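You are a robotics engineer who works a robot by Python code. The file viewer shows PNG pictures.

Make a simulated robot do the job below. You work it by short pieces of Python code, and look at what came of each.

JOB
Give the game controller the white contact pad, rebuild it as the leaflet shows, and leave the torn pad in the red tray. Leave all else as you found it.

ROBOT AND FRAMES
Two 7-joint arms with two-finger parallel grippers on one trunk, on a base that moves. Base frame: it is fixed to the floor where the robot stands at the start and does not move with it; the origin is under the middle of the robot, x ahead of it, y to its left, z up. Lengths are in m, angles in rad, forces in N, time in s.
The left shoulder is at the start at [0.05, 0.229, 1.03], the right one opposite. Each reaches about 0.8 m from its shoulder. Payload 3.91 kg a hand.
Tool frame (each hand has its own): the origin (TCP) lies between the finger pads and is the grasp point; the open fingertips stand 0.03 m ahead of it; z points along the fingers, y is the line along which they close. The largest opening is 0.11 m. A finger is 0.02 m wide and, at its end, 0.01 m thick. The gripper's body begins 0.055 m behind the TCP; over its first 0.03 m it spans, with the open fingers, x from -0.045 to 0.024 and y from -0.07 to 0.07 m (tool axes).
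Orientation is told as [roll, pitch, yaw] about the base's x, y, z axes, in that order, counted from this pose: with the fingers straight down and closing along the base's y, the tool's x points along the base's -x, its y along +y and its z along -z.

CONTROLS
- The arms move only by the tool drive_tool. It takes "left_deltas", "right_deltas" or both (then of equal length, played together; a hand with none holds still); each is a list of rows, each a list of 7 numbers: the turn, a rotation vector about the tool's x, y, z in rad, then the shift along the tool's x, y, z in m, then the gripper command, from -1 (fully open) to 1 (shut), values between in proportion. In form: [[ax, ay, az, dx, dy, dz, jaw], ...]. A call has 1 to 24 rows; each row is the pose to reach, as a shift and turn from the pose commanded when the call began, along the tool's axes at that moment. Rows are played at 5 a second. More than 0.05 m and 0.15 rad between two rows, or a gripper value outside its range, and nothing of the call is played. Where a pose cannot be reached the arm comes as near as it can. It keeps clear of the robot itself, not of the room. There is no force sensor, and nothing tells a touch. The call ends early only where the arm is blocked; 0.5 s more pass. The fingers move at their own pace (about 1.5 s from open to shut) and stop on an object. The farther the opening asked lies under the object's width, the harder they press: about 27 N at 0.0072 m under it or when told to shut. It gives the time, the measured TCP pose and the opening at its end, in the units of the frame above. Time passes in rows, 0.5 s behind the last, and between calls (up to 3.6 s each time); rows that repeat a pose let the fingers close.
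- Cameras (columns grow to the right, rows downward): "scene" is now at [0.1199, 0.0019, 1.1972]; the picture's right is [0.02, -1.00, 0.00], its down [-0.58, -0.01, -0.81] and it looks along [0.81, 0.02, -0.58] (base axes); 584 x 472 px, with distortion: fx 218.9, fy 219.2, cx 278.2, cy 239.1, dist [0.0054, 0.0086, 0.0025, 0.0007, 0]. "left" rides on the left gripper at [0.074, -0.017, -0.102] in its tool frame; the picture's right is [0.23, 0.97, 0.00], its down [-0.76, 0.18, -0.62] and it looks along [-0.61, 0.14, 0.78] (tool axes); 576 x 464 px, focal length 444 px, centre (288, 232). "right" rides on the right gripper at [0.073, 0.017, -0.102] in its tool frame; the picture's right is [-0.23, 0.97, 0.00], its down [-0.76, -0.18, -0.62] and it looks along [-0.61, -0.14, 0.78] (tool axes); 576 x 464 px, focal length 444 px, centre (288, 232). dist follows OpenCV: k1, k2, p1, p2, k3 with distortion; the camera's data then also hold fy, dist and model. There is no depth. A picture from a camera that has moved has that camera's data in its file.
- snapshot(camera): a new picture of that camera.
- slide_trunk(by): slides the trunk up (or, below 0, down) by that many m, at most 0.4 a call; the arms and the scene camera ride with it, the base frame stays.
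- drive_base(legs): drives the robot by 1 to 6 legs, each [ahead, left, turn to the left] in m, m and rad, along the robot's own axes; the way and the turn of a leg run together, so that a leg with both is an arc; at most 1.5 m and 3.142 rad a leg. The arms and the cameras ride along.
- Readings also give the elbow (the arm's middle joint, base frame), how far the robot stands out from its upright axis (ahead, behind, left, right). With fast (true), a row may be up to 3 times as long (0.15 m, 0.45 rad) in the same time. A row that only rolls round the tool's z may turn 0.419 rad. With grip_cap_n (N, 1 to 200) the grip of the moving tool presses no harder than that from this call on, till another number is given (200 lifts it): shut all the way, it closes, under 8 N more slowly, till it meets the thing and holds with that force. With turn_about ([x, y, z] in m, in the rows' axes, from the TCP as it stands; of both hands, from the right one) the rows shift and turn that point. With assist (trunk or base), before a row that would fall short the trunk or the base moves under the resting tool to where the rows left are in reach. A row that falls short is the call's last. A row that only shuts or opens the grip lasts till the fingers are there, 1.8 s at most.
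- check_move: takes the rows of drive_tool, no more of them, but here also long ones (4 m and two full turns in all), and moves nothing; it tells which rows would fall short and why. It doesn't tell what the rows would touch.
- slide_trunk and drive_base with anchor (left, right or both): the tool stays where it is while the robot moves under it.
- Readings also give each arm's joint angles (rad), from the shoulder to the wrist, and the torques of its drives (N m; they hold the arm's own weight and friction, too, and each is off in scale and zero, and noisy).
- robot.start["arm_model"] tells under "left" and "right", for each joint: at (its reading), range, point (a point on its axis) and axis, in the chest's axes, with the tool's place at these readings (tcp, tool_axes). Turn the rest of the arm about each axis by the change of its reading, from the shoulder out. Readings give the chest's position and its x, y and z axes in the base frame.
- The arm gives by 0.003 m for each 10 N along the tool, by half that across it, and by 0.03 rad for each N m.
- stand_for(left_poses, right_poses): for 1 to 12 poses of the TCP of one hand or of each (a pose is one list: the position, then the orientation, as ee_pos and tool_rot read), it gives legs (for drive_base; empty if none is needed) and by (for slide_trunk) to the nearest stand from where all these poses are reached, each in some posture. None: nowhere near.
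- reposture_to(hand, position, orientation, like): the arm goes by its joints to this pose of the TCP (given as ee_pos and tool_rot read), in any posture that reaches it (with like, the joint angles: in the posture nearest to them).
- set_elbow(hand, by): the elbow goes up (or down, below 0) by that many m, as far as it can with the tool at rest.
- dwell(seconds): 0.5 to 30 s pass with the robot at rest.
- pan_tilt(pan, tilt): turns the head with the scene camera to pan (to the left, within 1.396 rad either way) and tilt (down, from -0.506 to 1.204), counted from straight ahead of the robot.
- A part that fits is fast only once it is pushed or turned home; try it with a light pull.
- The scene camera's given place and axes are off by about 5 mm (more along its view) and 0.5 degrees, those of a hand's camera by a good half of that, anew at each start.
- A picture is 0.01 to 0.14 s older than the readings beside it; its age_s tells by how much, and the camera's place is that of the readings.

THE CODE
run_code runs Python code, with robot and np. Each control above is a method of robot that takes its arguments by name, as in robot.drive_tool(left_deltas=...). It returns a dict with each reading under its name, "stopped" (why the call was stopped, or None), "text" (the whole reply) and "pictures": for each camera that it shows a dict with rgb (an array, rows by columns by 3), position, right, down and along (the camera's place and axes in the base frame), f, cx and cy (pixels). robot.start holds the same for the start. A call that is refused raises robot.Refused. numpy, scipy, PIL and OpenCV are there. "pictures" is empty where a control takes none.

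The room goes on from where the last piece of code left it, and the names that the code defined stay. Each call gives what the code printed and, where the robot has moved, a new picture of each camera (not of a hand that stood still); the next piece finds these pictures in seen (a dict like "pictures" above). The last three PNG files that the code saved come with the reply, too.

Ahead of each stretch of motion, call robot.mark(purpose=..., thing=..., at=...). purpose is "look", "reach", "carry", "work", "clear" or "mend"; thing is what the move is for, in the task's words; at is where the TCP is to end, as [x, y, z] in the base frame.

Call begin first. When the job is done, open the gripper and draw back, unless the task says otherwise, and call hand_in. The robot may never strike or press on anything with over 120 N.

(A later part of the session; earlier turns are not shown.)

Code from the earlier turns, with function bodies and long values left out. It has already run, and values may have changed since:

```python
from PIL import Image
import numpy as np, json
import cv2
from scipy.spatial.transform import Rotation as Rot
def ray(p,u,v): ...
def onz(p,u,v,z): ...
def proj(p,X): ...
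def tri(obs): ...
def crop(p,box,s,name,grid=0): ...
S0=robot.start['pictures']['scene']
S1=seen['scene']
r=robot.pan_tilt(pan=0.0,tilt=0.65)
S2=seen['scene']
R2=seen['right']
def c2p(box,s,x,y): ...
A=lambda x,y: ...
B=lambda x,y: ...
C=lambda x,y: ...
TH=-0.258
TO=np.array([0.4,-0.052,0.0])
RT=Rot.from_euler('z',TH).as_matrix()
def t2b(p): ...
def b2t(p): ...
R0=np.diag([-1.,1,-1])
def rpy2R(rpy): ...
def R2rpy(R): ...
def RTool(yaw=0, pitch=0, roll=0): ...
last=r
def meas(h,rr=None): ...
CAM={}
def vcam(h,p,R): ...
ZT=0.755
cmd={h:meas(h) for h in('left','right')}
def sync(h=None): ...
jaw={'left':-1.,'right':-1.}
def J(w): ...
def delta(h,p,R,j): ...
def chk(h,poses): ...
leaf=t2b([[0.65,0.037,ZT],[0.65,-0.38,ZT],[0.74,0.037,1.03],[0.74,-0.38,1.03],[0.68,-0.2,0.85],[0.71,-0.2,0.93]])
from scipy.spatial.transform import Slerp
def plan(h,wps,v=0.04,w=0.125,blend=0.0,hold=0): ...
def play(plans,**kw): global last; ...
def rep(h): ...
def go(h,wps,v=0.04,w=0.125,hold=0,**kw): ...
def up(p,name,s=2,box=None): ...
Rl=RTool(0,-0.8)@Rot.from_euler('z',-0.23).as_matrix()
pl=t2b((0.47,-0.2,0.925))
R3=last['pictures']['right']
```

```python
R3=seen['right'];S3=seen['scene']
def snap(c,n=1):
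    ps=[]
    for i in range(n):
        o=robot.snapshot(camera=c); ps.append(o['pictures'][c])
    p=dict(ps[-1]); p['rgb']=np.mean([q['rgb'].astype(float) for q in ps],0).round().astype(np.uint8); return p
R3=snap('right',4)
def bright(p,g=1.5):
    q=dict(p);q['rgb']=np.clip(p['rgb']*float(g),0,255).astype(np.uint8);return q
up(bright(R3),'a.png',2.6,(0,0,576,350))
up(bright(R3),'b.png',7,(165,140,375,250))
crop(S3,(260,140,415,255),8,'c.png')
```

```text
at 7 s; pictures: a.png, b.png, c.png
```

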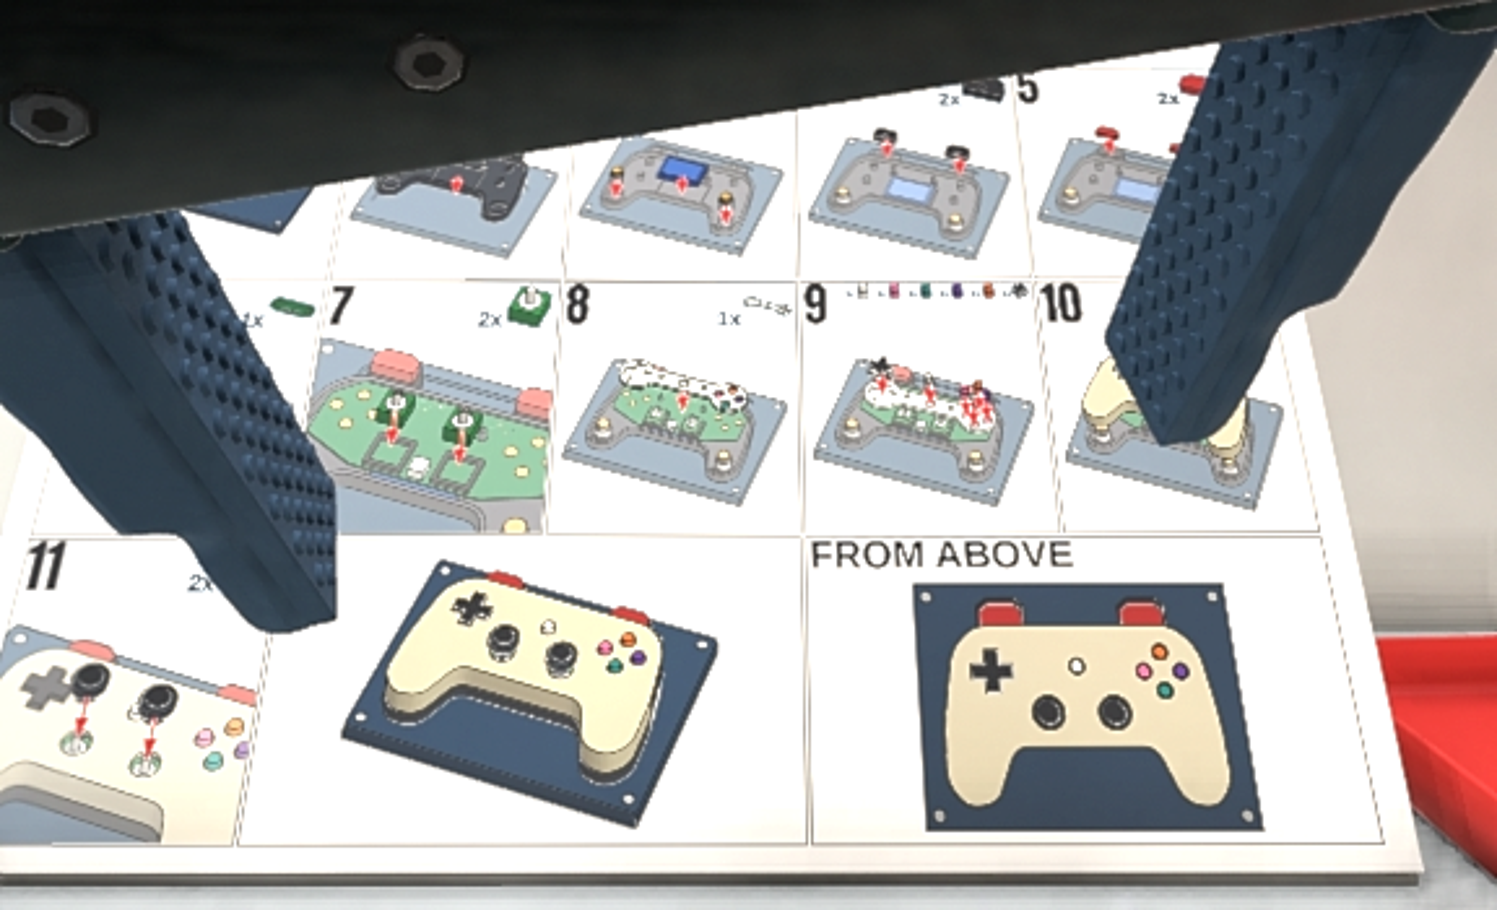

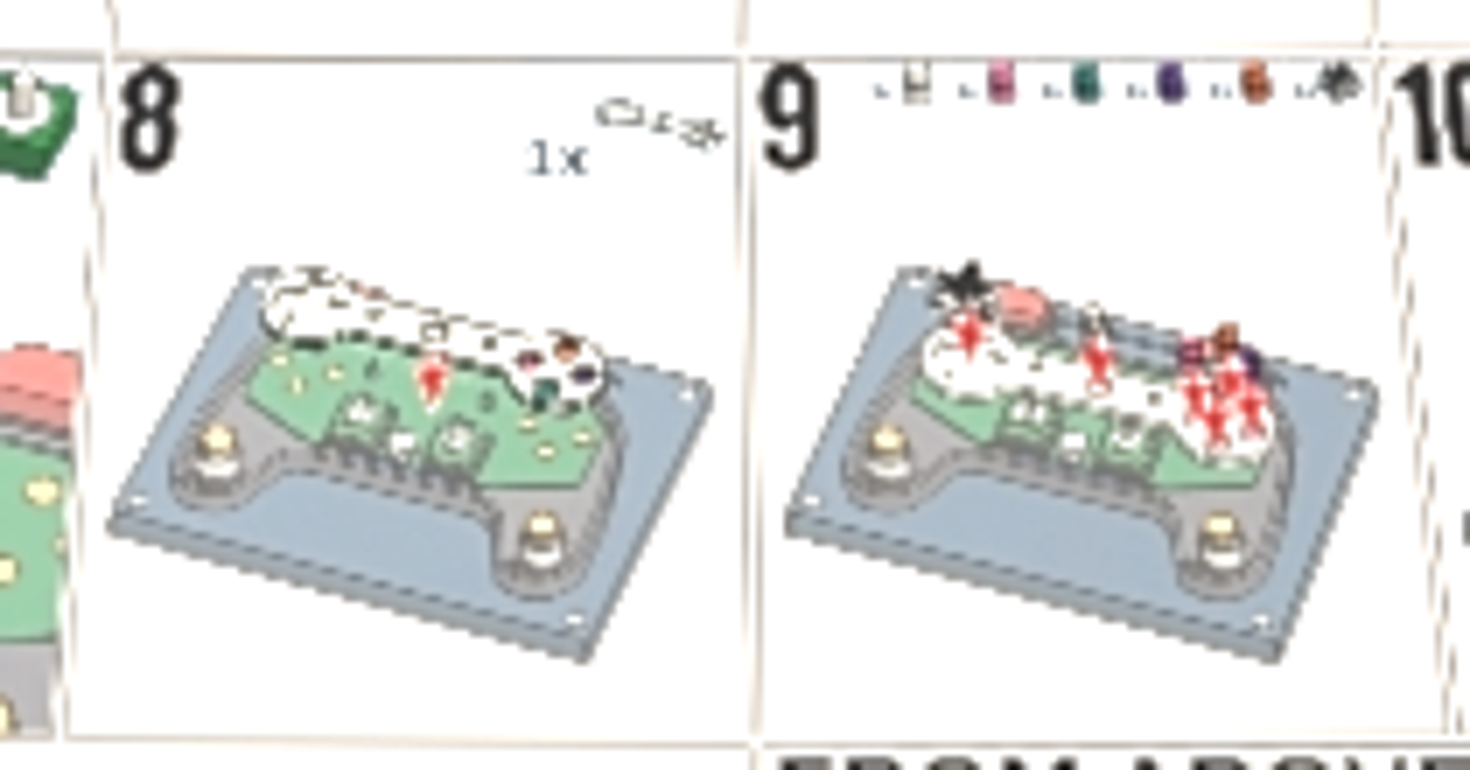

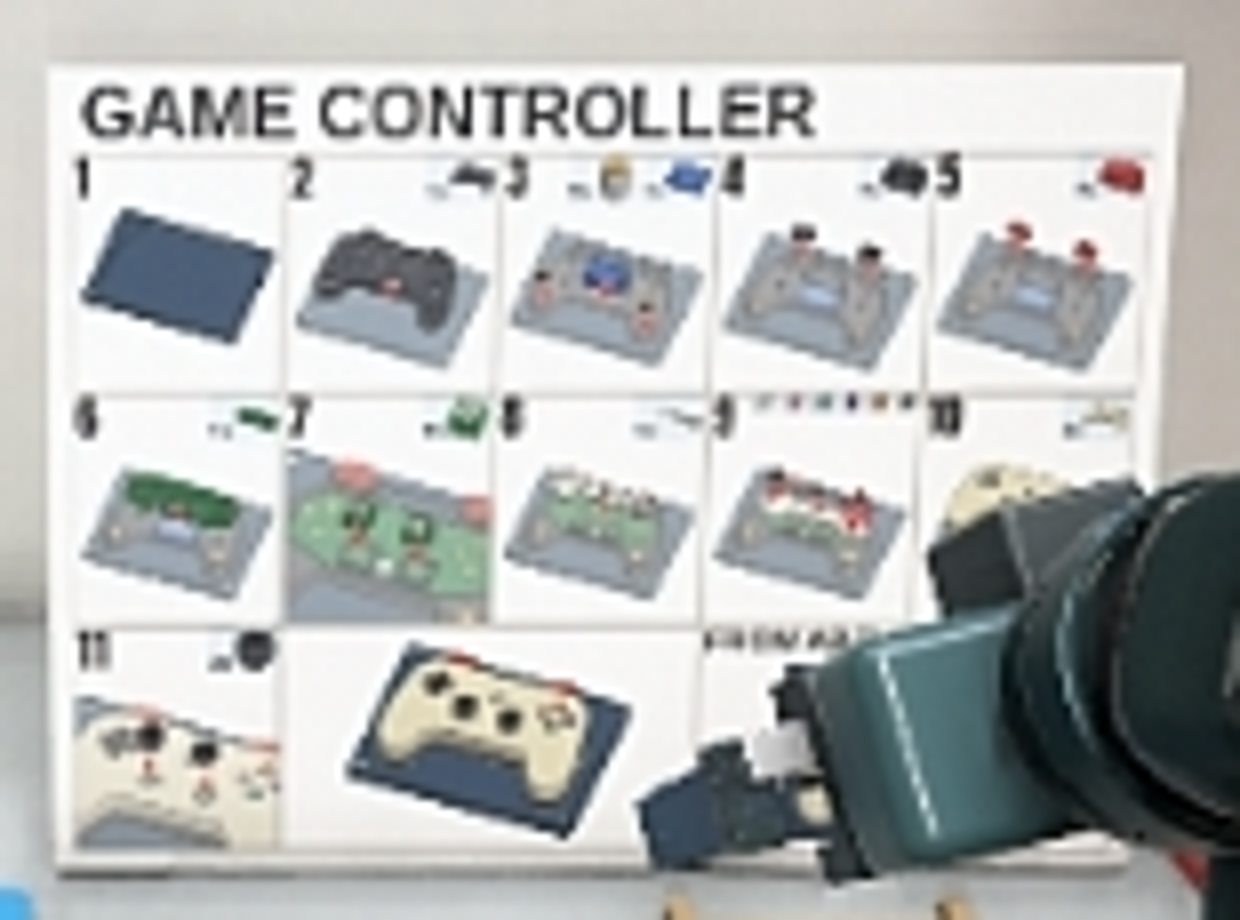

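```python
LOG=[]
def shot(h,n=3,name=None):
    p=snap(h,n);p['tcp']=meas(h);p['open']=last[h+'_opening'];p['h']=h;LOG.append(p);return p
R2['tcp']=(np.array([0.7387,-0.2917,0.9458]),rpy2R([-0.002,0.001,-0.26]))
R3['tcp']=meas('right')
R90=RTool(np.pi/2)
p=t2b((0.394,-0.272,0.90))
print(chk('right',[(p,R90),(t2b((0.394,-0.272,0.84)),R90)]))
robot.mark(purpose="reach",thing="right stick cap",at=t2b((0.394,-0.272,0.842)).tolist())
go('right',[(p,R90,J(0.042))])
R4=shot('right')
crop(R4,(0,0,576,350),2.5,'a.png',20)
```

```text
every row is in reach
right t 10.4 T [ 0.394  -0.2709  0.9006] rpy [-0.004  0.     1.572] err mm [-0.   1.1  0.6] open 0.0417 q [1.56, 1.105, -1.356, 2.042, 1.656, -1.754, -0.632]
at 10 s; pictures: scene, right, a.png
```

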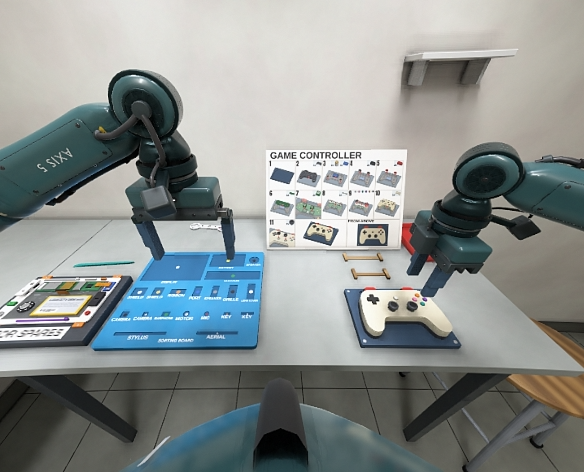

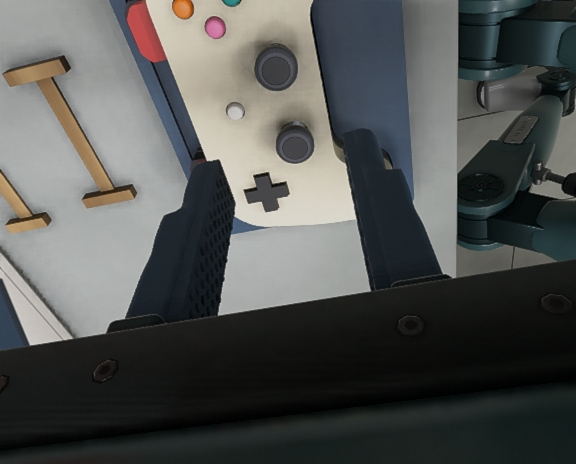

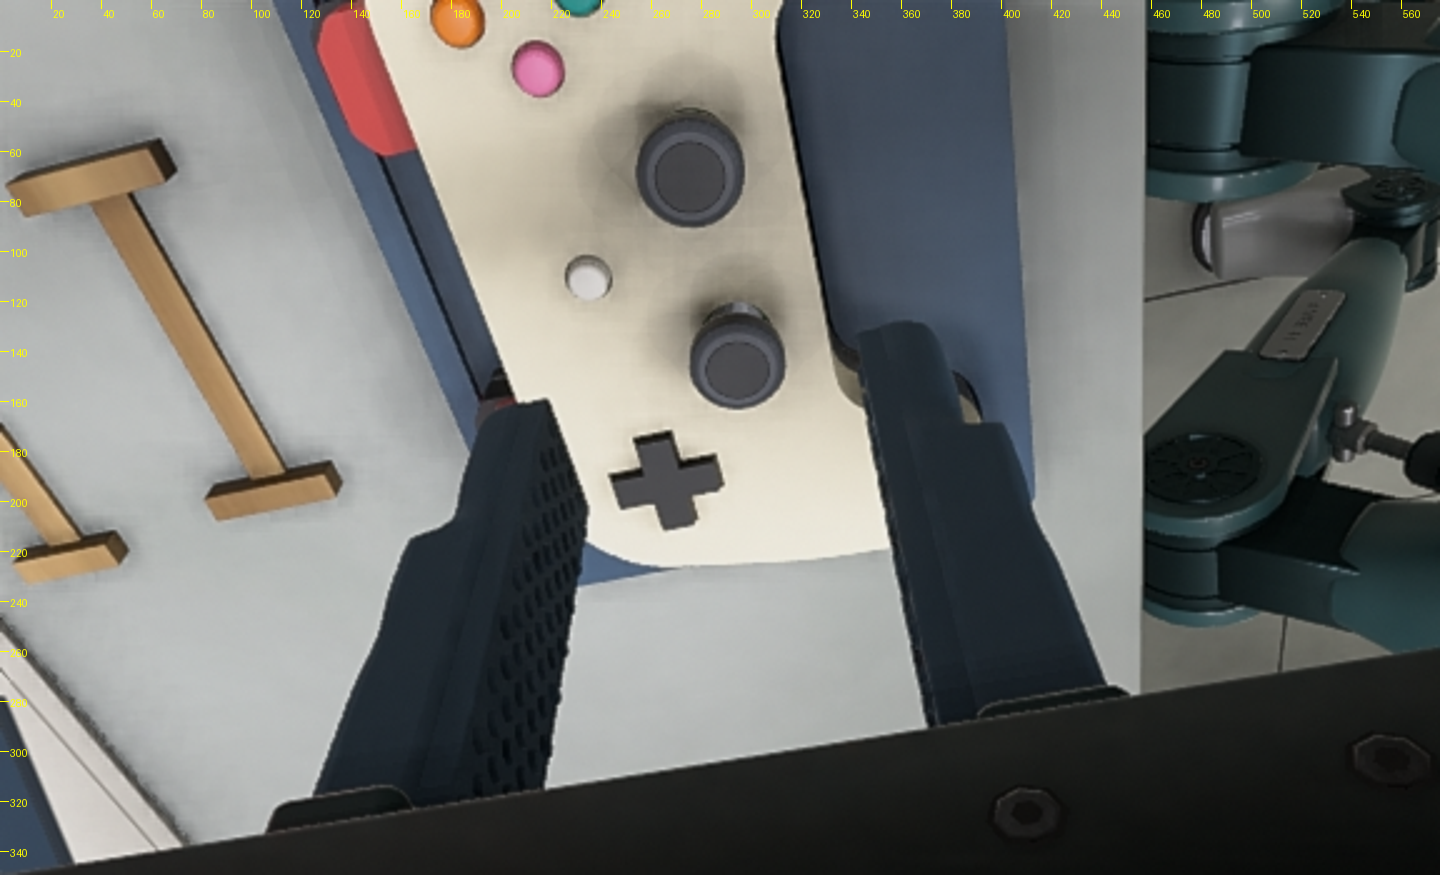

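```python
c0=vcam('right',np.zeros(3),np.eye(3))
for w in(0.0417,0.1095):
    print(w,proj(c0,[[.01,-w/2,.03],[-.01,-w/2,.03],[.01,w/2,.03],[-.01,w/2,.03]]).round(1).tolist())
D=lambda x,y:c2p((0,0),2.5,x,y)
F={'capR':((225,447),(689,176)),'capL':((431,399),(737,370)),'white':((417,519),(588,280)),'pink':((221,546),(537,72)),'orange':((201,606),(457,21)),
 'dp1':((619,392),(723,485)),'dp2':((663,381),(696,523)),'dp3':((724,412),(664,530)),
 'restA':((884,843),(219,519)),'restB':((820,738),(342,482))}
for n,(a,b) in F.items():
    X,e=tri([(R2,*B(*a)),(R4,*D(*b))]);print(n,b2t(X),np.round(e[0]*1000,2))
crop(R4,(170,0,400,230),5,'a.png',10)
crop(R2,(20,80,250,200),6,'b.png',10)
Rg=snap('scene',4);crop(Rg,(260,140,415,255),8,'c.png')
```

```text
0.0417 [[223.6, 151.6], [241.2, 200.3], [348.7, 124.9], [357.1, 177.6]]
0.1095 [[129.1, 171.8], [153.2, 217.5], [458.4, 101.5], [458.1, 157.8]]
capR [ 0.3981 -0.2818  0.8067] 0.81
capL [ 0.3981 -0.2431  0.807 ] 0.82
white [ 0.4239 -0.2624  0.7942] 0.76
pink [ 0.421  -0.3015  0.7939] 0.53
orange [ 0.4319 -0.3124  0.7939] 0.68
dp1 [ 0.4071 -0.2137  0.801 ] 0.16
dp2 [ 0.4116 -0.2057  0.7997] 3.79
dp3 [ 0.4218 -0.1996  0.7917] 2.94
restA [ 0.5474 -0.2075  0.7619] 0.7
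restB [ 0.5094 -0.2125  0.7651] 1.58
at 10 s; pictures: a.png, b.png, c.png
```

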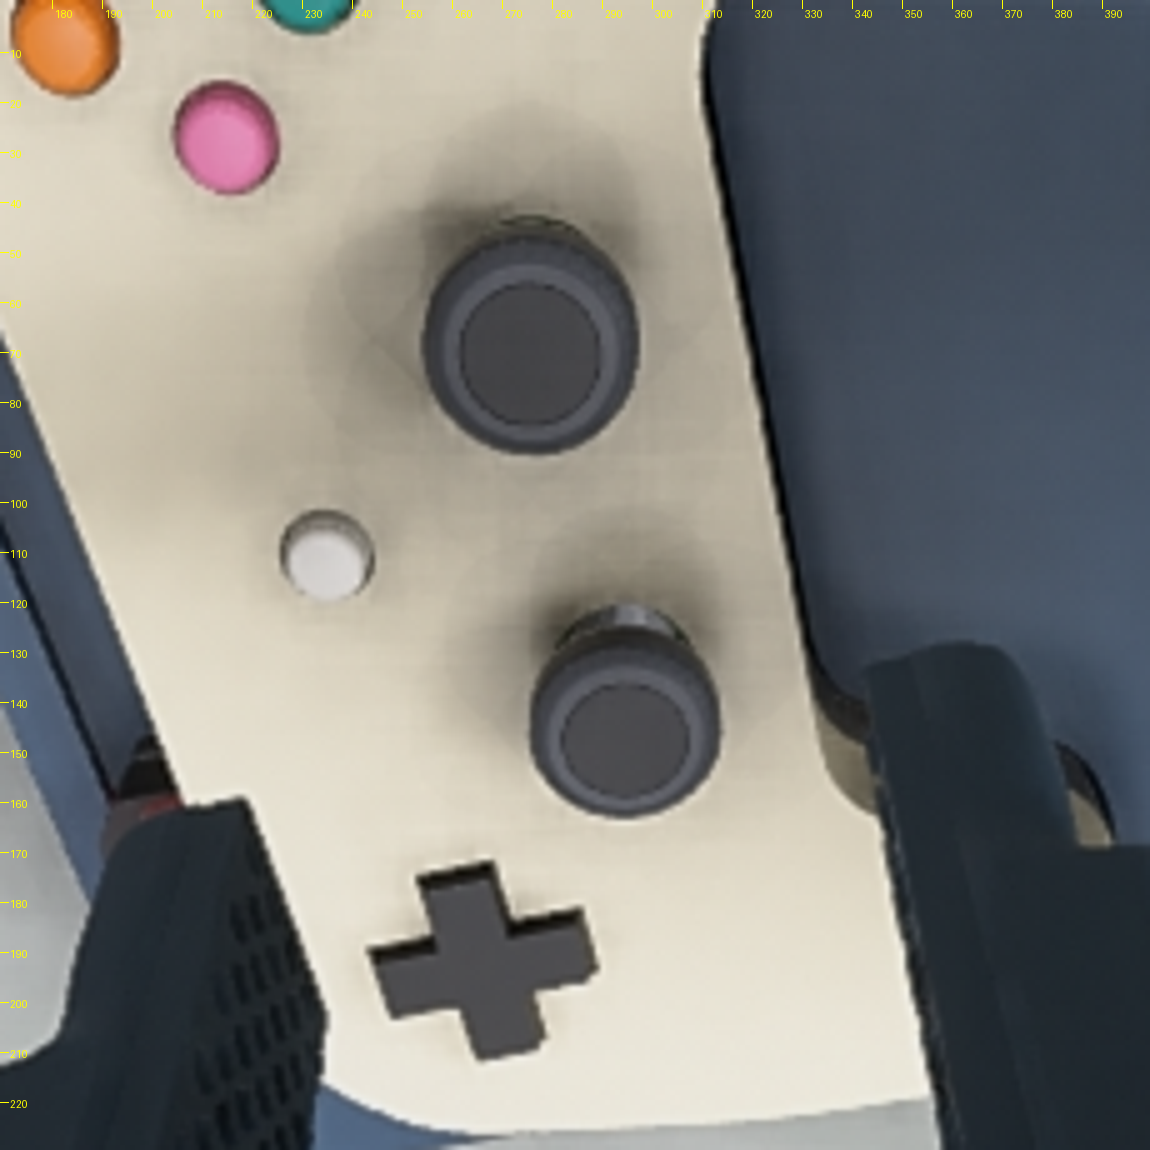

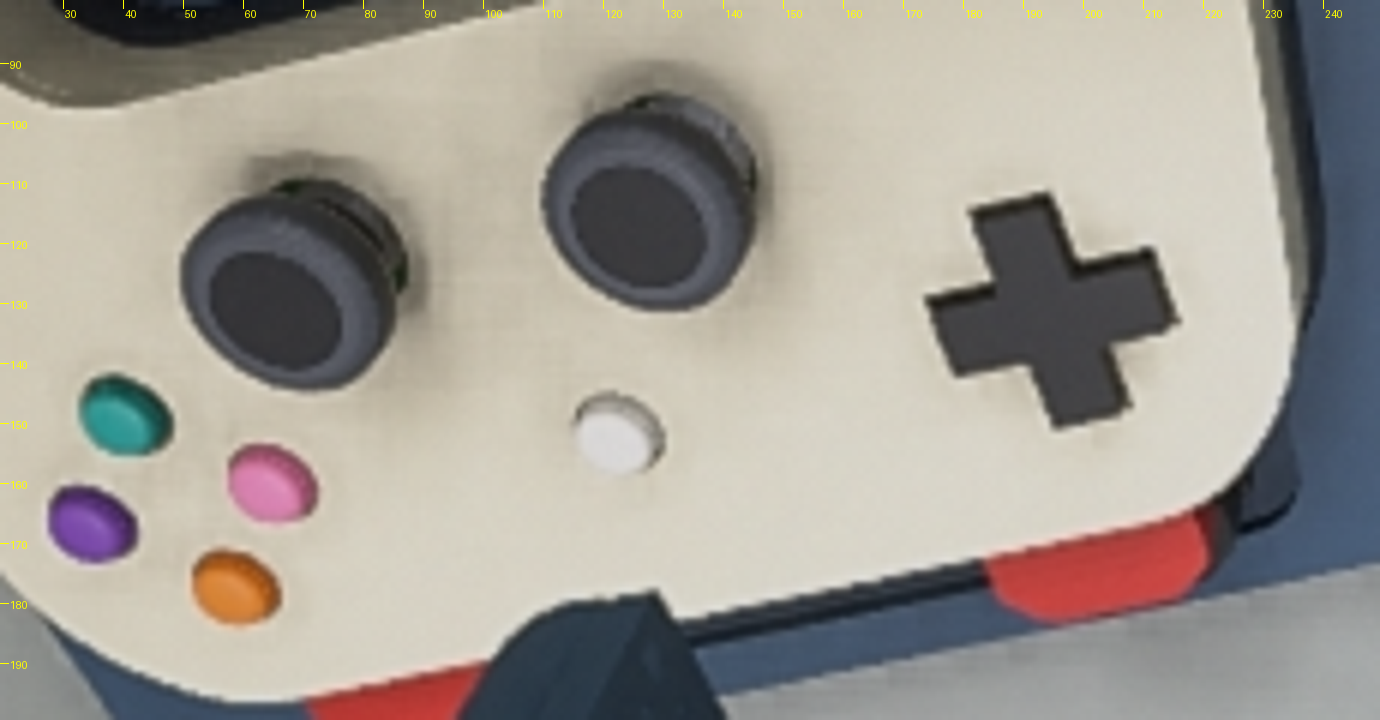

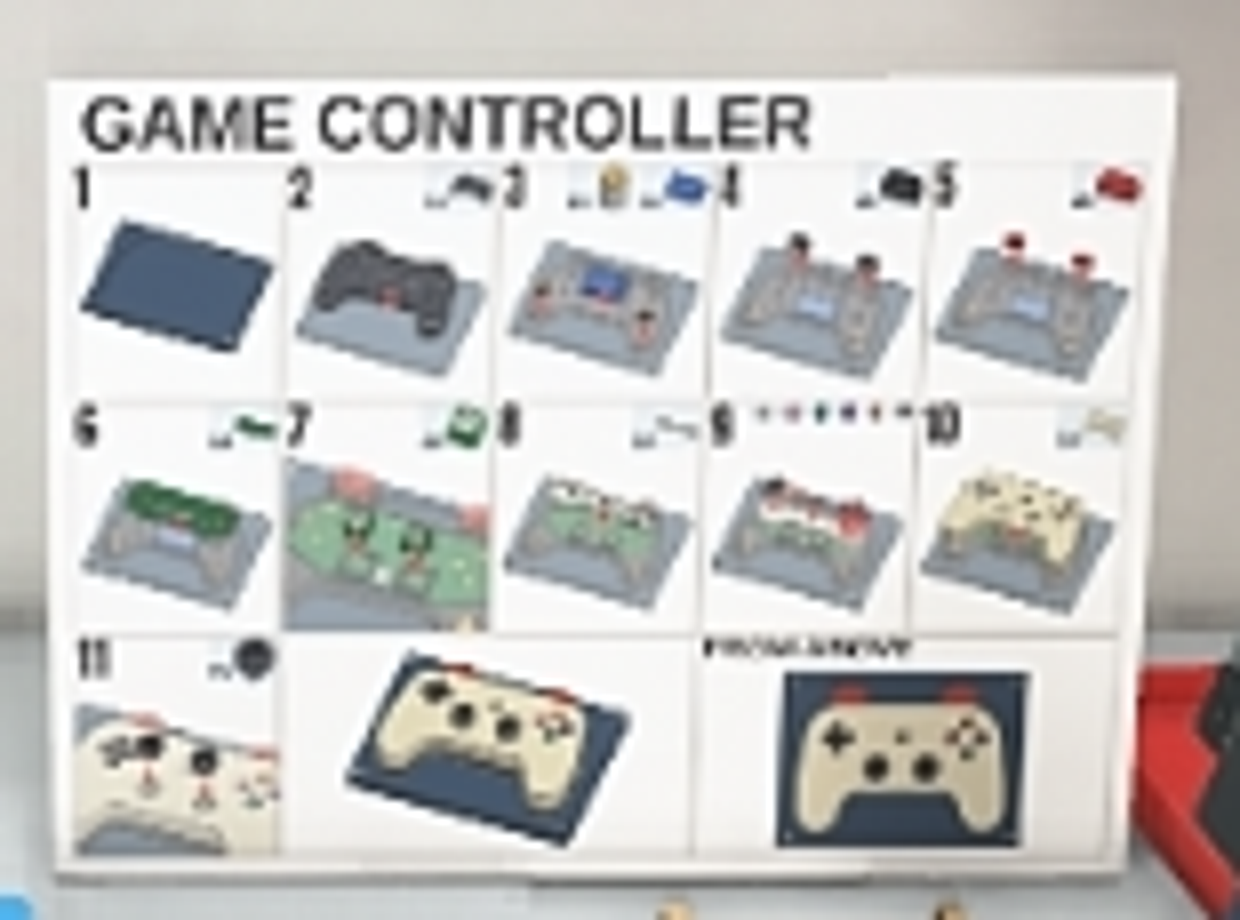

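```python
from scipy.optimize import least_squares
from scipy.ndimage import map_coordinates, gaussian_filter
from PIL import ImageDraw
def ell(p,u,v,r0,r1,sign=0,n=48,ch=None):
    """strongest edge on rays from (u,v) between r0 and r1 -> ellipse"""
    im=p['rgb'].astype(float)
    for it in range(2):
        pts=[]
        for a in np.linspace(0,2*np.pi,n,endpoint=False):
            rr=np.arange(r0,r1,0.1);xs=u+rr*np.cos(a);ys=v+rr*np.sin(a)
            pr=np.stack([map_coordinates(im[...,k],[ys,xs],order=3,mode='nearest') for k in range(3)],1)
            g=np.gradient(pr,axis=0)
            s=np.linalg.norm(g,axis=1) if sign==0 else sign*g.sum(1)
            i=np.argmax(s);pts.append((xs[i],ys[i]))
        pts=np.array(pts,np.float32)
        keep=np.ones(len(pts),bool)
        for k in range(3):
            (cx,cy),(A_,B_),an=cv2.fitEllipse(pts[keep]);t=np.radians(an)
            d=pts-[cx,cy];x=d@[np.cos(t),np.sin(t)]/(A_/2);y=d@[-np.sin(t),np.cos(t)]/(B_/2)
            e=(np.hypot(x,y)-1)*(A_+B_)/4;keep=np.abs(e)<max(0.3,2*np.median(np.abs(e))*1.5)
        u,v=cx,cy
    return (round(cx,2),round(cy,2)),(round(A_,1),round(B_,1)),round(float(np.std(e[keep])),2)
print(ell(R4,275.5,70,11,16.5,1),ell(R4,294.5,147,9,14,1))
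print(ell(R2,65.3,131,7,13,1),ell(R2,126,116.8,7,13,1))
print(R4['position'],vcam('right',*R4['tcp'])['position'],R2['position'],vcam('right',*R2['tcp'])['position'])
for P_ in(R2,R3,R4):
    p,R=P_['tcp'];print(R.T@(P_['position']-p),R.T@P_['along'],R.T@P_['right'])
crop(R2,(100,165,170,235),12,'a.png',5);crop(R2,(430,95,500,170),12,'b.png',5);crop(R4,(190,120,380,215),7,'c.png',5)
```

```text
((275.56, 70.41), (28.7, 29.2), 0.12) ((294.55, 147.61), (23.2, 26.1), 0.11)
((64.59, 132.54), (20.7, 24.8), 0.28) ((125.05, 118.72), (22.8, 24.1), 0.38)
[ 0.6757 -0.4815  1.0035] [ 0.6771 -0.4817  1.0023] [ 0.6729 -0.2562  1.048 ] [ 0.6717 -0.257   1.0476]
[ 0.0728  0.0172 -0.1022] [-0.6072 -0.1405  0.7821] [-0.2282  0.9736 -0.0023]
[ 0.072   0.0167 -0.1032] [-0.607  -0.1423  0.7818] [-0.2269  0.974   0.0011]
[ 0.074   0.0175 -0.103 ] [-0.607  -0.1413  0.7821] [-0.2269  0.974   0.    ]
at 10 s; pictures: a.png, b.png, c.png
```

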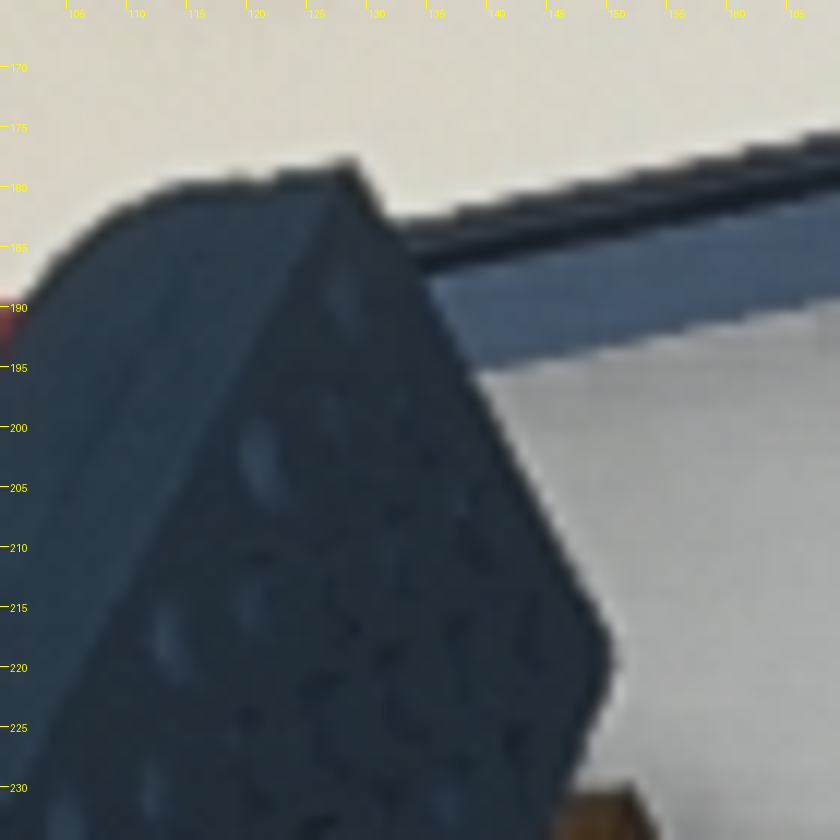

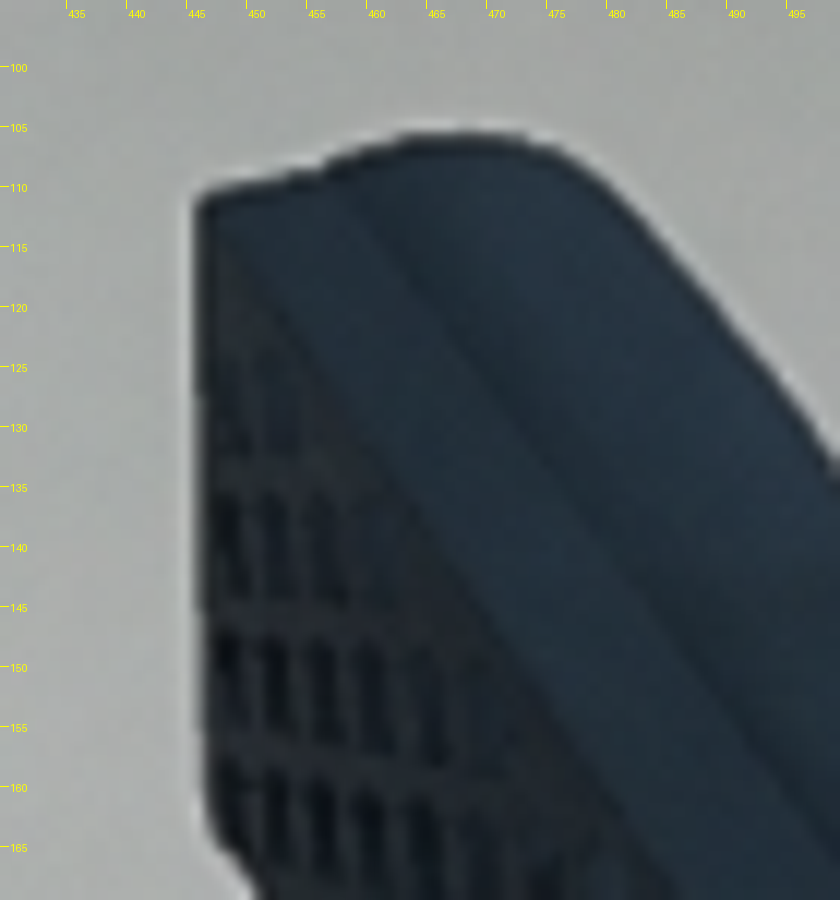

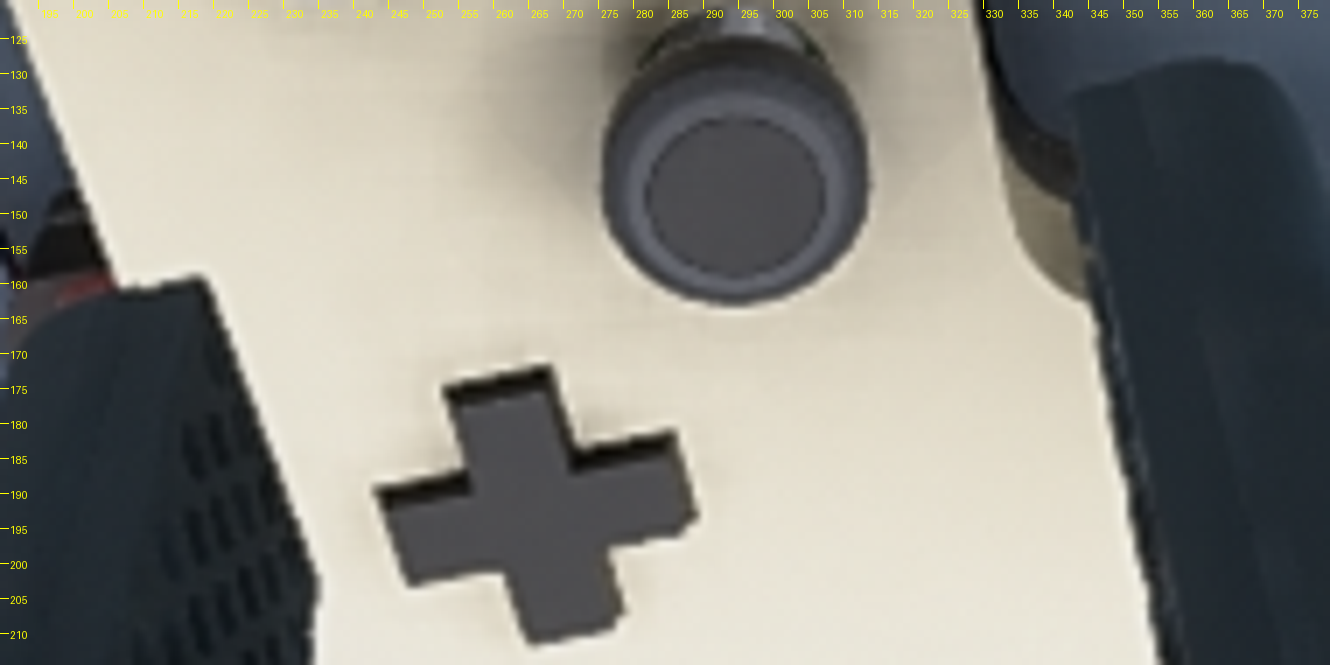

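```python
def mount(h):
    s=1 if h=='right' else -1
    al=np.array([-0.6068,-0.1417*s,0.7821]);ri=np.array([-0.2274*s,0.9738,0]);al/=np.linalg.norm(al);ri-=al*(al@ri);ri/=np.linalg.norm(ri)
    return np.array([0.0732,0.0170*s,-0.1023]) if h=='right' else np.array([0.0738,-0.0172,-0.1024]),np.stack([ri,np.cross(al,ri),al],1)
def camR(p):
    M=np.stack([p['right'],p['down'],p['along']],1);return Rot.from_matrix(M).as_matrix()
def tcp_of(p,h='right'):
    t,M=mount(h);R=camR(p)@M.T;return np.array(p['position'])-R@t,R
HE={'right':np.zeros(6),'left':np.zeros(6)}
def fix(p,h=None,he=None,d=None):
    h=h or p.get('h','right');he=HE[h] if he is None else he
    P,R=tcp_of(p,h);t,M=mount(h)
    if d is not None: P=P+d[:3];R=Rot.from_rotvec(d[3:]).as_matrix()@R
    Mc=R@Rot.from_rotvec(he[3:]).as_matrix()@M
    q=dict(p);q.update(position=P+R@(t+he[:3]),right=Mc[:,0],down=Mc[:,1],along=Mc[:,2]);return q
def toolcam(h='right',he=None):
    he=HE[h] if he is None else he;t,M=mount(h);Mc=Rot.from_rotvec(he[3:]).as_matrix()@M
    return dict(position=t+he[:3],right=Mc[:,0],down=Mc[:,1],along=Mc[:,2],f=444.2,cx=287.5,cy=231.5)
IM={'R2':R2,'R4':R4}
OBS=[] # (image,point,u,v,sigma)
E=lambda x,y:c2p((20,80),6,x,y); G=lambda x,y:c2p((170,0),5,x,y); H=lambda x,y:c2p((190,120),7,x,y)
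OBS+=[('R2','capR',*E(275,311),.4),('R2','capL',*E(638,226),.4),('R4','capR',275.56,70.41,.25),('R4','capL',294.55,147.61,.25),
 ('R2','white',*E(617,439),.6),('R4','white',*G(327,563),.6),('R2','pink',*E(270,488),.7),('R4','pink',*G(227,145),.7),
 ('R2','dpA',*E(958,377),.6),('R4','dpA',*H(449,405),.9),('R2','dpB',*E(1057,429),.6),('R4','dpB',*H(382,510),.9),('R2','dpC',*E(1131,407),.6),('R4','dpC',*H(409,587),.6),
 ('R2','dpD',*E(1180,322),.6),('R4','dpD',*H(529,645),.6),
 ('R2','restA',*B(885,843),.8),('R4','restA',*D(220,520),.8)]
FING=[(0.11,1,-1,128.5,177.7),(0.11,-1,-1,150.8,219),(0.11,1,1,445.6,110.4),(0.042,1,-1,218.5,158.8),(0.042,-1,-1,234.7,203),(0.042,1,1,342.3,132.5)]
PTS={}
def ba(h='right',IM=IM,OBS=OBS,FING=FING,verbose=True,sp=0.0003,sr=0.001):
    for p in IM.values(): p['cx']=287.5;p['cy']=231.5
    names=sorted({o[1] for o in OBS if sum(q[1]==o[1] for q in OBS)>1});ims=sorted({o[0] for o in OBS})
    ob=[o for o in OBS if o[1] in names]
    X0=np.array([tri([(fix(IM[o[0]],h),o[2],o[3]) for o in ob if o[1]==n])[0] for n in names])
    x0=np.r_[HE[h],0.0,0.0,0.0,np.zeros(6*len(ims)),X0.ravel()]
    def res(x,split=False):
        he=x[:6];hw,g,tz=x[6:9];d=x[9:9+6*len(ims)].reshape(-1,6);X=x[9+6*len(ims):].reshape(-1,3)
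        cs={k:fix(IM[k],h,he,d[i]) for i,k in enumerate(ims)}
        r1=np.array([(proj(cs[o[0]],X[names.index(o[1])])[0]-o[2:4])/o[4] for o in ob])
        tc=toolcam(h,he)
        r2=np.array([(proj(tc,[sx*(0.01+hw),sy*(w/2+g),0.03+tz])[0]-[u,v])/(0.6 if sx>0 else 1.5) for w,sx,sy,u,v in FING]).reshape(-1,2)
        if split: return r1,r2
        return np.r_[r1.ravel(),r2.ravel(),he[:3]/0.004,he[3:]/0.005,hw/0.001,g/0.001,tz/0.001,(d[:,:3]/sp).ravel(),(d[:,3:]/sr).ravel()]
    s=least_squares(res,x0,x_scale=0.001,loss='soft_l1',f_scale=2)
    x=s.x;HE[h]=x[:6];cov=np.linalg.inv(s.jac.T@s.jac);sd=np.sqrt(np.diag(cov))
    X=x[9+6*len(ims):].reshape(-1,3);sX=sd[9+6*len(ims):].reshape(-1,3)
    for n,q in zip(names,X): PTS[n]=b2t(q)
    if verbose:
        print('he',(x[:6]*1000).round(2),'+-',(sd[:6]*1000).round(2),'finger',(x[6:9]*1000).round(2),'cost',round(s.cost,1))
        for n,q,e in zip(names,X,sX): print(' ',n,b2t(q),(e*1000).round(1))
        r1,r2=res(x,True)
        print('bad',[(o[0],o[1],r.round(1).tolist()) for o,r in zip(ob,r1) if np.abs(r).max()>2]);print('fing',r2.round(1).tolist())
        print('pose',{k:(d*1000).round(1).tolist() for k,d in zip(ims,x[9:9+6*len(ims)].reshape(-1,6))})
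ba()
for P_ in(R2,R3,R4):
    p,R=tcp_of(P_);print(b2t(p),R2rpy(RT.T@R),b2t(P_['tcp'][0]))
```

```text
he [ 5.5   2.25 -4.85 -0.18  1.74  1.36] +- [0.8  0.61 1.28 3.47 4.05 2.39] finger [-0.36  0.8   0.27] cost 3.2
  capL [ 0.3958 -0.2447  0.8038] [0.4 0.4 1.4]
  capR [ 0.3958 -0.2848  0.8035] [0.4 0.4 1.5]
  dpA [ 0.4241 -0.225   0.7911] [0.5 0.5 1.7]
  dpB [ 0.4323 -0.2166  0.7916] [0.5 0.5 1.7]
  dpC [ 0.4323 -0.2081  0.7906] [0.5 0.5 1.6]
  dpD [ 0.424  -0.1997  0.7903] [0.5 0.5 1.6]
  pink [ 0.4198 -0.3054  0.79  ] [0.5 0.5 1.8]
  restA [ 0.5509 -0.2078  0.7568] [1.2 0.7 2.4]
  white [ 0.4228 -0.2646  0.7904] [0.4 0.5 1.7]
bad []
fing [[0.3, 0.2], [0.1, 0.3], [0.4, -0.0], [-0.1, -0.1], [0.2, -0.0], [-0.4, -0.1]]
pose {'R2': [-0.1, -0.0, 0.0, -0.0, 0.1, -0.2], 'R4': [0.1, 0.0, -0.0, 0.0, -0.0, 0.0]}
[ 0.3891 -0.145   0.9457] [ 0.0002  0.0004 -0.0028] [ 0.3886 -0.1453  0.9458]
[ 0.4708 -0.2006  0.927 ] [-0.2267 -0.777   0.3197] [ 0.4706 -0.2006  0.9254]
[ 0.3934 -0.2717  0.9013] [-0.004  -0.0001  1.5726] [ 0.394  -0.2709  0.9006]
at 10 s; pictures: none, as the robot has not moved
```

```python
def shot(h='right',n=3,key=None):
    p=snap(h,n);p['h']=h;p['cx']=287.5;p['cy']=231.5;p['open']=last[h+'_opening'];p['cmd']=cmd[h];p['rd']=meas(h);LOG.append(p)
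    if key: IM[key]=p
    P,R=tcp_of(p,h);print('cam-tcp',b2t(P),R2rpy(RT.T@R),'minus cmd mm',((P-cmd[h][0])@RT*1000).round(1))
    return p
def over(p,pts,box,s,name,grid=10,lines=(),g=1.0):
    crop(bright(p,g),box,s,name,grid);im=Image.open(name);d=ImageDraw.Draw(im);c=fix(p)
    f=lambda X:[((u+.5-box[0])*s,(v+.5-box[1])*s) for u,v in proj(c,t2b(X))]
    if len(pts):
        for x,y in f(np.array(pts)): d.line([(x-5,y),(x+5,y)],fill=(0,255,0));d.line([(x,y-5),(x,y+5)],fill=(0,255,0))
    for L in lines: d.line(f(np.array(L)),fill=(255,0,255))
    im.save(name)
def circ(c,r,n=40): return [[c[0]+r*np.cos(a),c[1]+r*np.sin(a),c[2]] for a in np.linspace(0,2*np.pi,n)]
go('right',[(t2b((0.3958,-0.2848,0.86)),R90,J(0.036)),(t2b((0.3958,-0.2848,0.8245)),R90,J(0.034),0.02)],v=0.03)
R5=shot(key='R5')
over(R5,list(PTS.values()),(100,0,480,330),3.4,'a.png',20,lines=[circ(PTS['capR']-[0,0,0.003],0.01)])
```

```text
right t 12.1 T [ 0.396  -0.2843  0.8246] rpy [-0.002  0.002  1.572] err mm [0.2 0.5 0.1] open 0.0347 q [1.4, 1.148, -1.424, 2.046, 1.501, -1.593, -0.686]
cam-tcp [ 0.3956 -0.2839  0.8234] [-0.0039  0.0019  1.5733] minus cmd mm [-0.2  0.9 -1.1]
at 12 s; pictures: scene, right, a.png
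```

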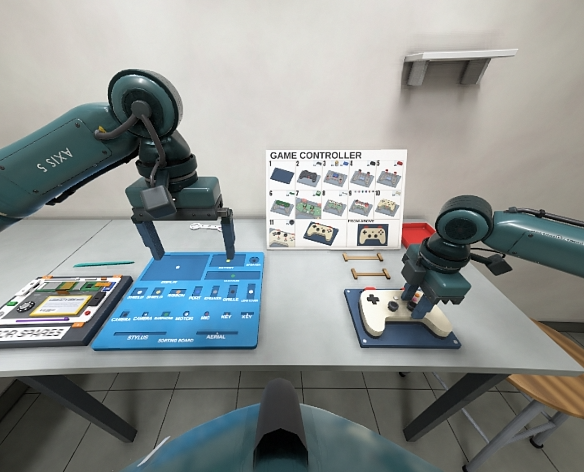

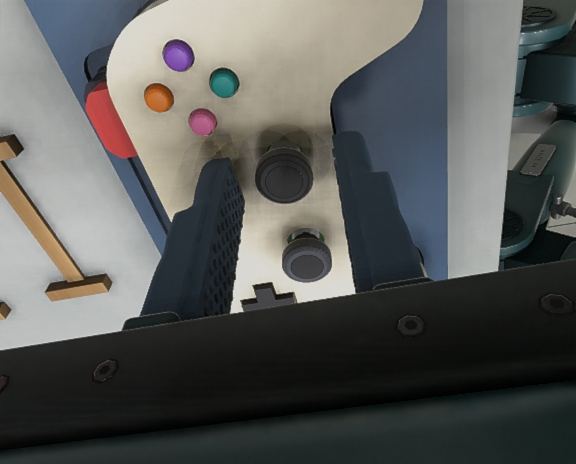

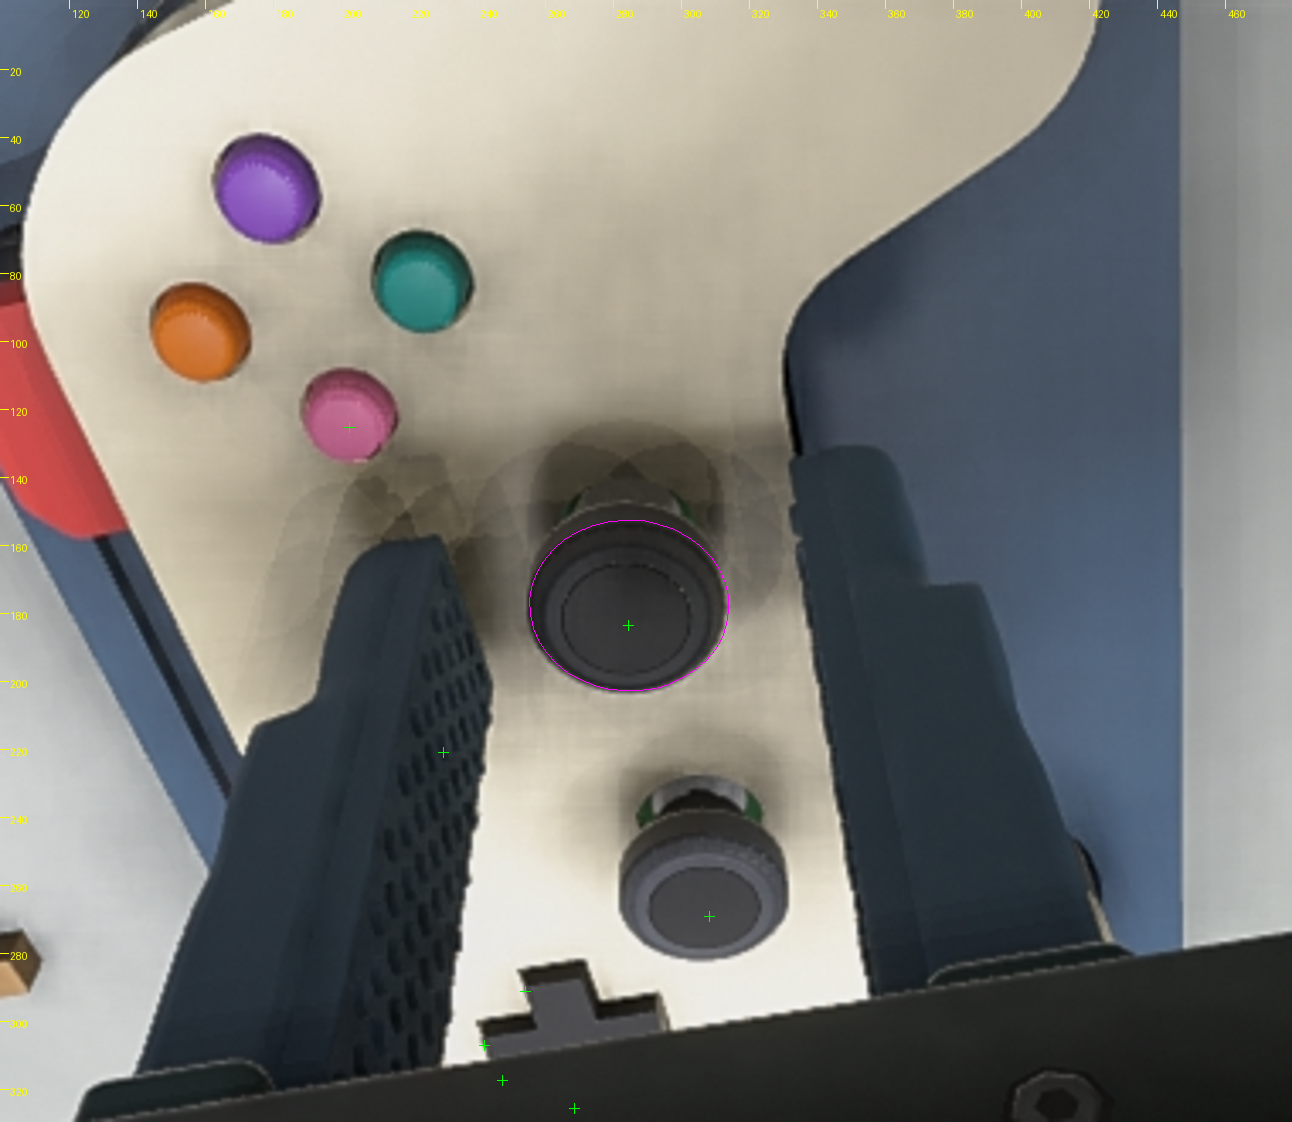

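```python
K=lambda x,y:c2p((100,0),3.4,x,y)
print(ell(R5,284,181.5,14,21,0),ell(R5,307,266,10,18,1))
OBS+=[('R5','capR',*K(627,619),.35),('R5','capL',*K(705,908),.35),('R5','pink',*K(349,424),.7),('R5','orange',*K(202,339),.7),('R5','teal',*K(423,290),.7),('R5','purple',*K(270,198),.7),
 ('R2','orange',*E(234,590),.7),('R2','teal',*E(124,418),.7),('R2','purple',*E(90,527),.7),('R5','dpA',*K(523,985),.9)]
FING+=[(0.034,1,-1,*K(441,536)),(0.034,1,1,*K(790,458)),(0.034,-1,-1,*K(493,683))]
ba(sp=0.0005)
robot.mark(purpose="work",thing="right stick cap",at=t2b((0.3958,-0.2848,0.855)).tolist())
def grip(h,w,**kw):
    p,R=cmd[h];return play({h:[(p,R,J(w))]},**kw)
grip('right',0.0)
R6=shot(key='R6')
go('right',[(t2b((0.3958,-0.2848,0.835)),R90,None,0.005),(t2b((0.3958,-0.2848,0.86)),R90,None,0.015)])
R7=shot(key='R7')
crop(bright(R6,1.3),(200,90,400,300),5,'a.png',10);crop(bright(R7,1.3),(200,60,400,270),5,'b.png',10)
```

```text
((283.57, 184.4), (38.6, 39.4), 0.61) ((306.93, 268.27), (28.4, 33.9), 0.27)
he [ 6.    1.95 -5.62 -2.22  1.22  0.57] +- [0.7  0.58 1.2  3.27 3.4  2.39] finger [-0.37  1.08  0.29] cost 7.6
  capL [ 0.396  -0.2448  0.8032] [0.4 0.5 1.3]
  capR [ 0.3959 -0.285   0.8031] [0.4 0.5 1.4]
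  dpA [ 0.4243 -0.225   0.7906] [0.5 0.6 1.4]
  dpB [ 0.4325 -0.2166  0.7911] [0.6 0.6 1.5]
  dpC [ 0.4325 -0.208   0.7901] [0.5 0.6 1.5]
  dpD [ 0.4242 -0.1996  0.7898] [0.5 0.6 1.5]
  orange [ 0.431  -0.317   0.7892] [0.6 0.5 1.7]
  pink [ 0.4199 -0.3056  0.7896] [0.5 0.5 1.6]
  purple [ 0.4195 -0.3281  0.7894] [0.6 0.5 1.7]
  restA [ 0.5517 -0.2075  0.756 ] [1.2 0.8 2.1]
  teal [ 0.4085 -0.3168  0.7892] [0.5 0.5 1.6]
  white [ 0.4231 -0.2648  0.7899] [0.5 0.5 1.5]
bad []
fing [[0.7, 0.3], [0.1, 0.2], [0.4, -0.0], [-0.5, 0.1], [-0.0, -0.2], [0.8, -0.3], [-0.2, -1.0], [-1.3, 1.0], [0.2, 0.2]]
pose {'R2': [-0.1, 0.1, -0.0, 0.1, 0.0, -0.1], 'R4': [0.3, -0.2, -0.3, -0.1, -0.1, -0.1], 'R5': [-0.2, 0.1, 0.3, 0.1, -0.0, 0.2]}
right t 12.9 T [ 0.396  -0.2843  0.8246] rpy [-0.002  0.002  1.572] err mm [0.2 0.5 0.1] open 0.0186 q [1.4, 1.148, -1.424, 2.046, 1.501, -1.593, -0.686]
cam-tcp [ 0.3956 -0.2839  0.8235] [-0.0039  0.0019  1.5731] minus cmd mm [-0.2  0.9 -1. ]
right t 14.4 T [ 0.3965 -0.2849  0.8599] rpy [-0.002  0.002  1.572] err mm [ 0.7 -0.1 -0.1] open 0.0186 q [1.457, 1.145, -1.374, 2.046, 1.569, -1.677, -0.681]
cam-tcp [ 0.3947 -0.2844  0.8603] [-0.0023  0.0029  1.5735] minus cmd mm [-1.1  0.4  0.3]
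at 14 s; pictures: scene, right, a.png, b.png
```

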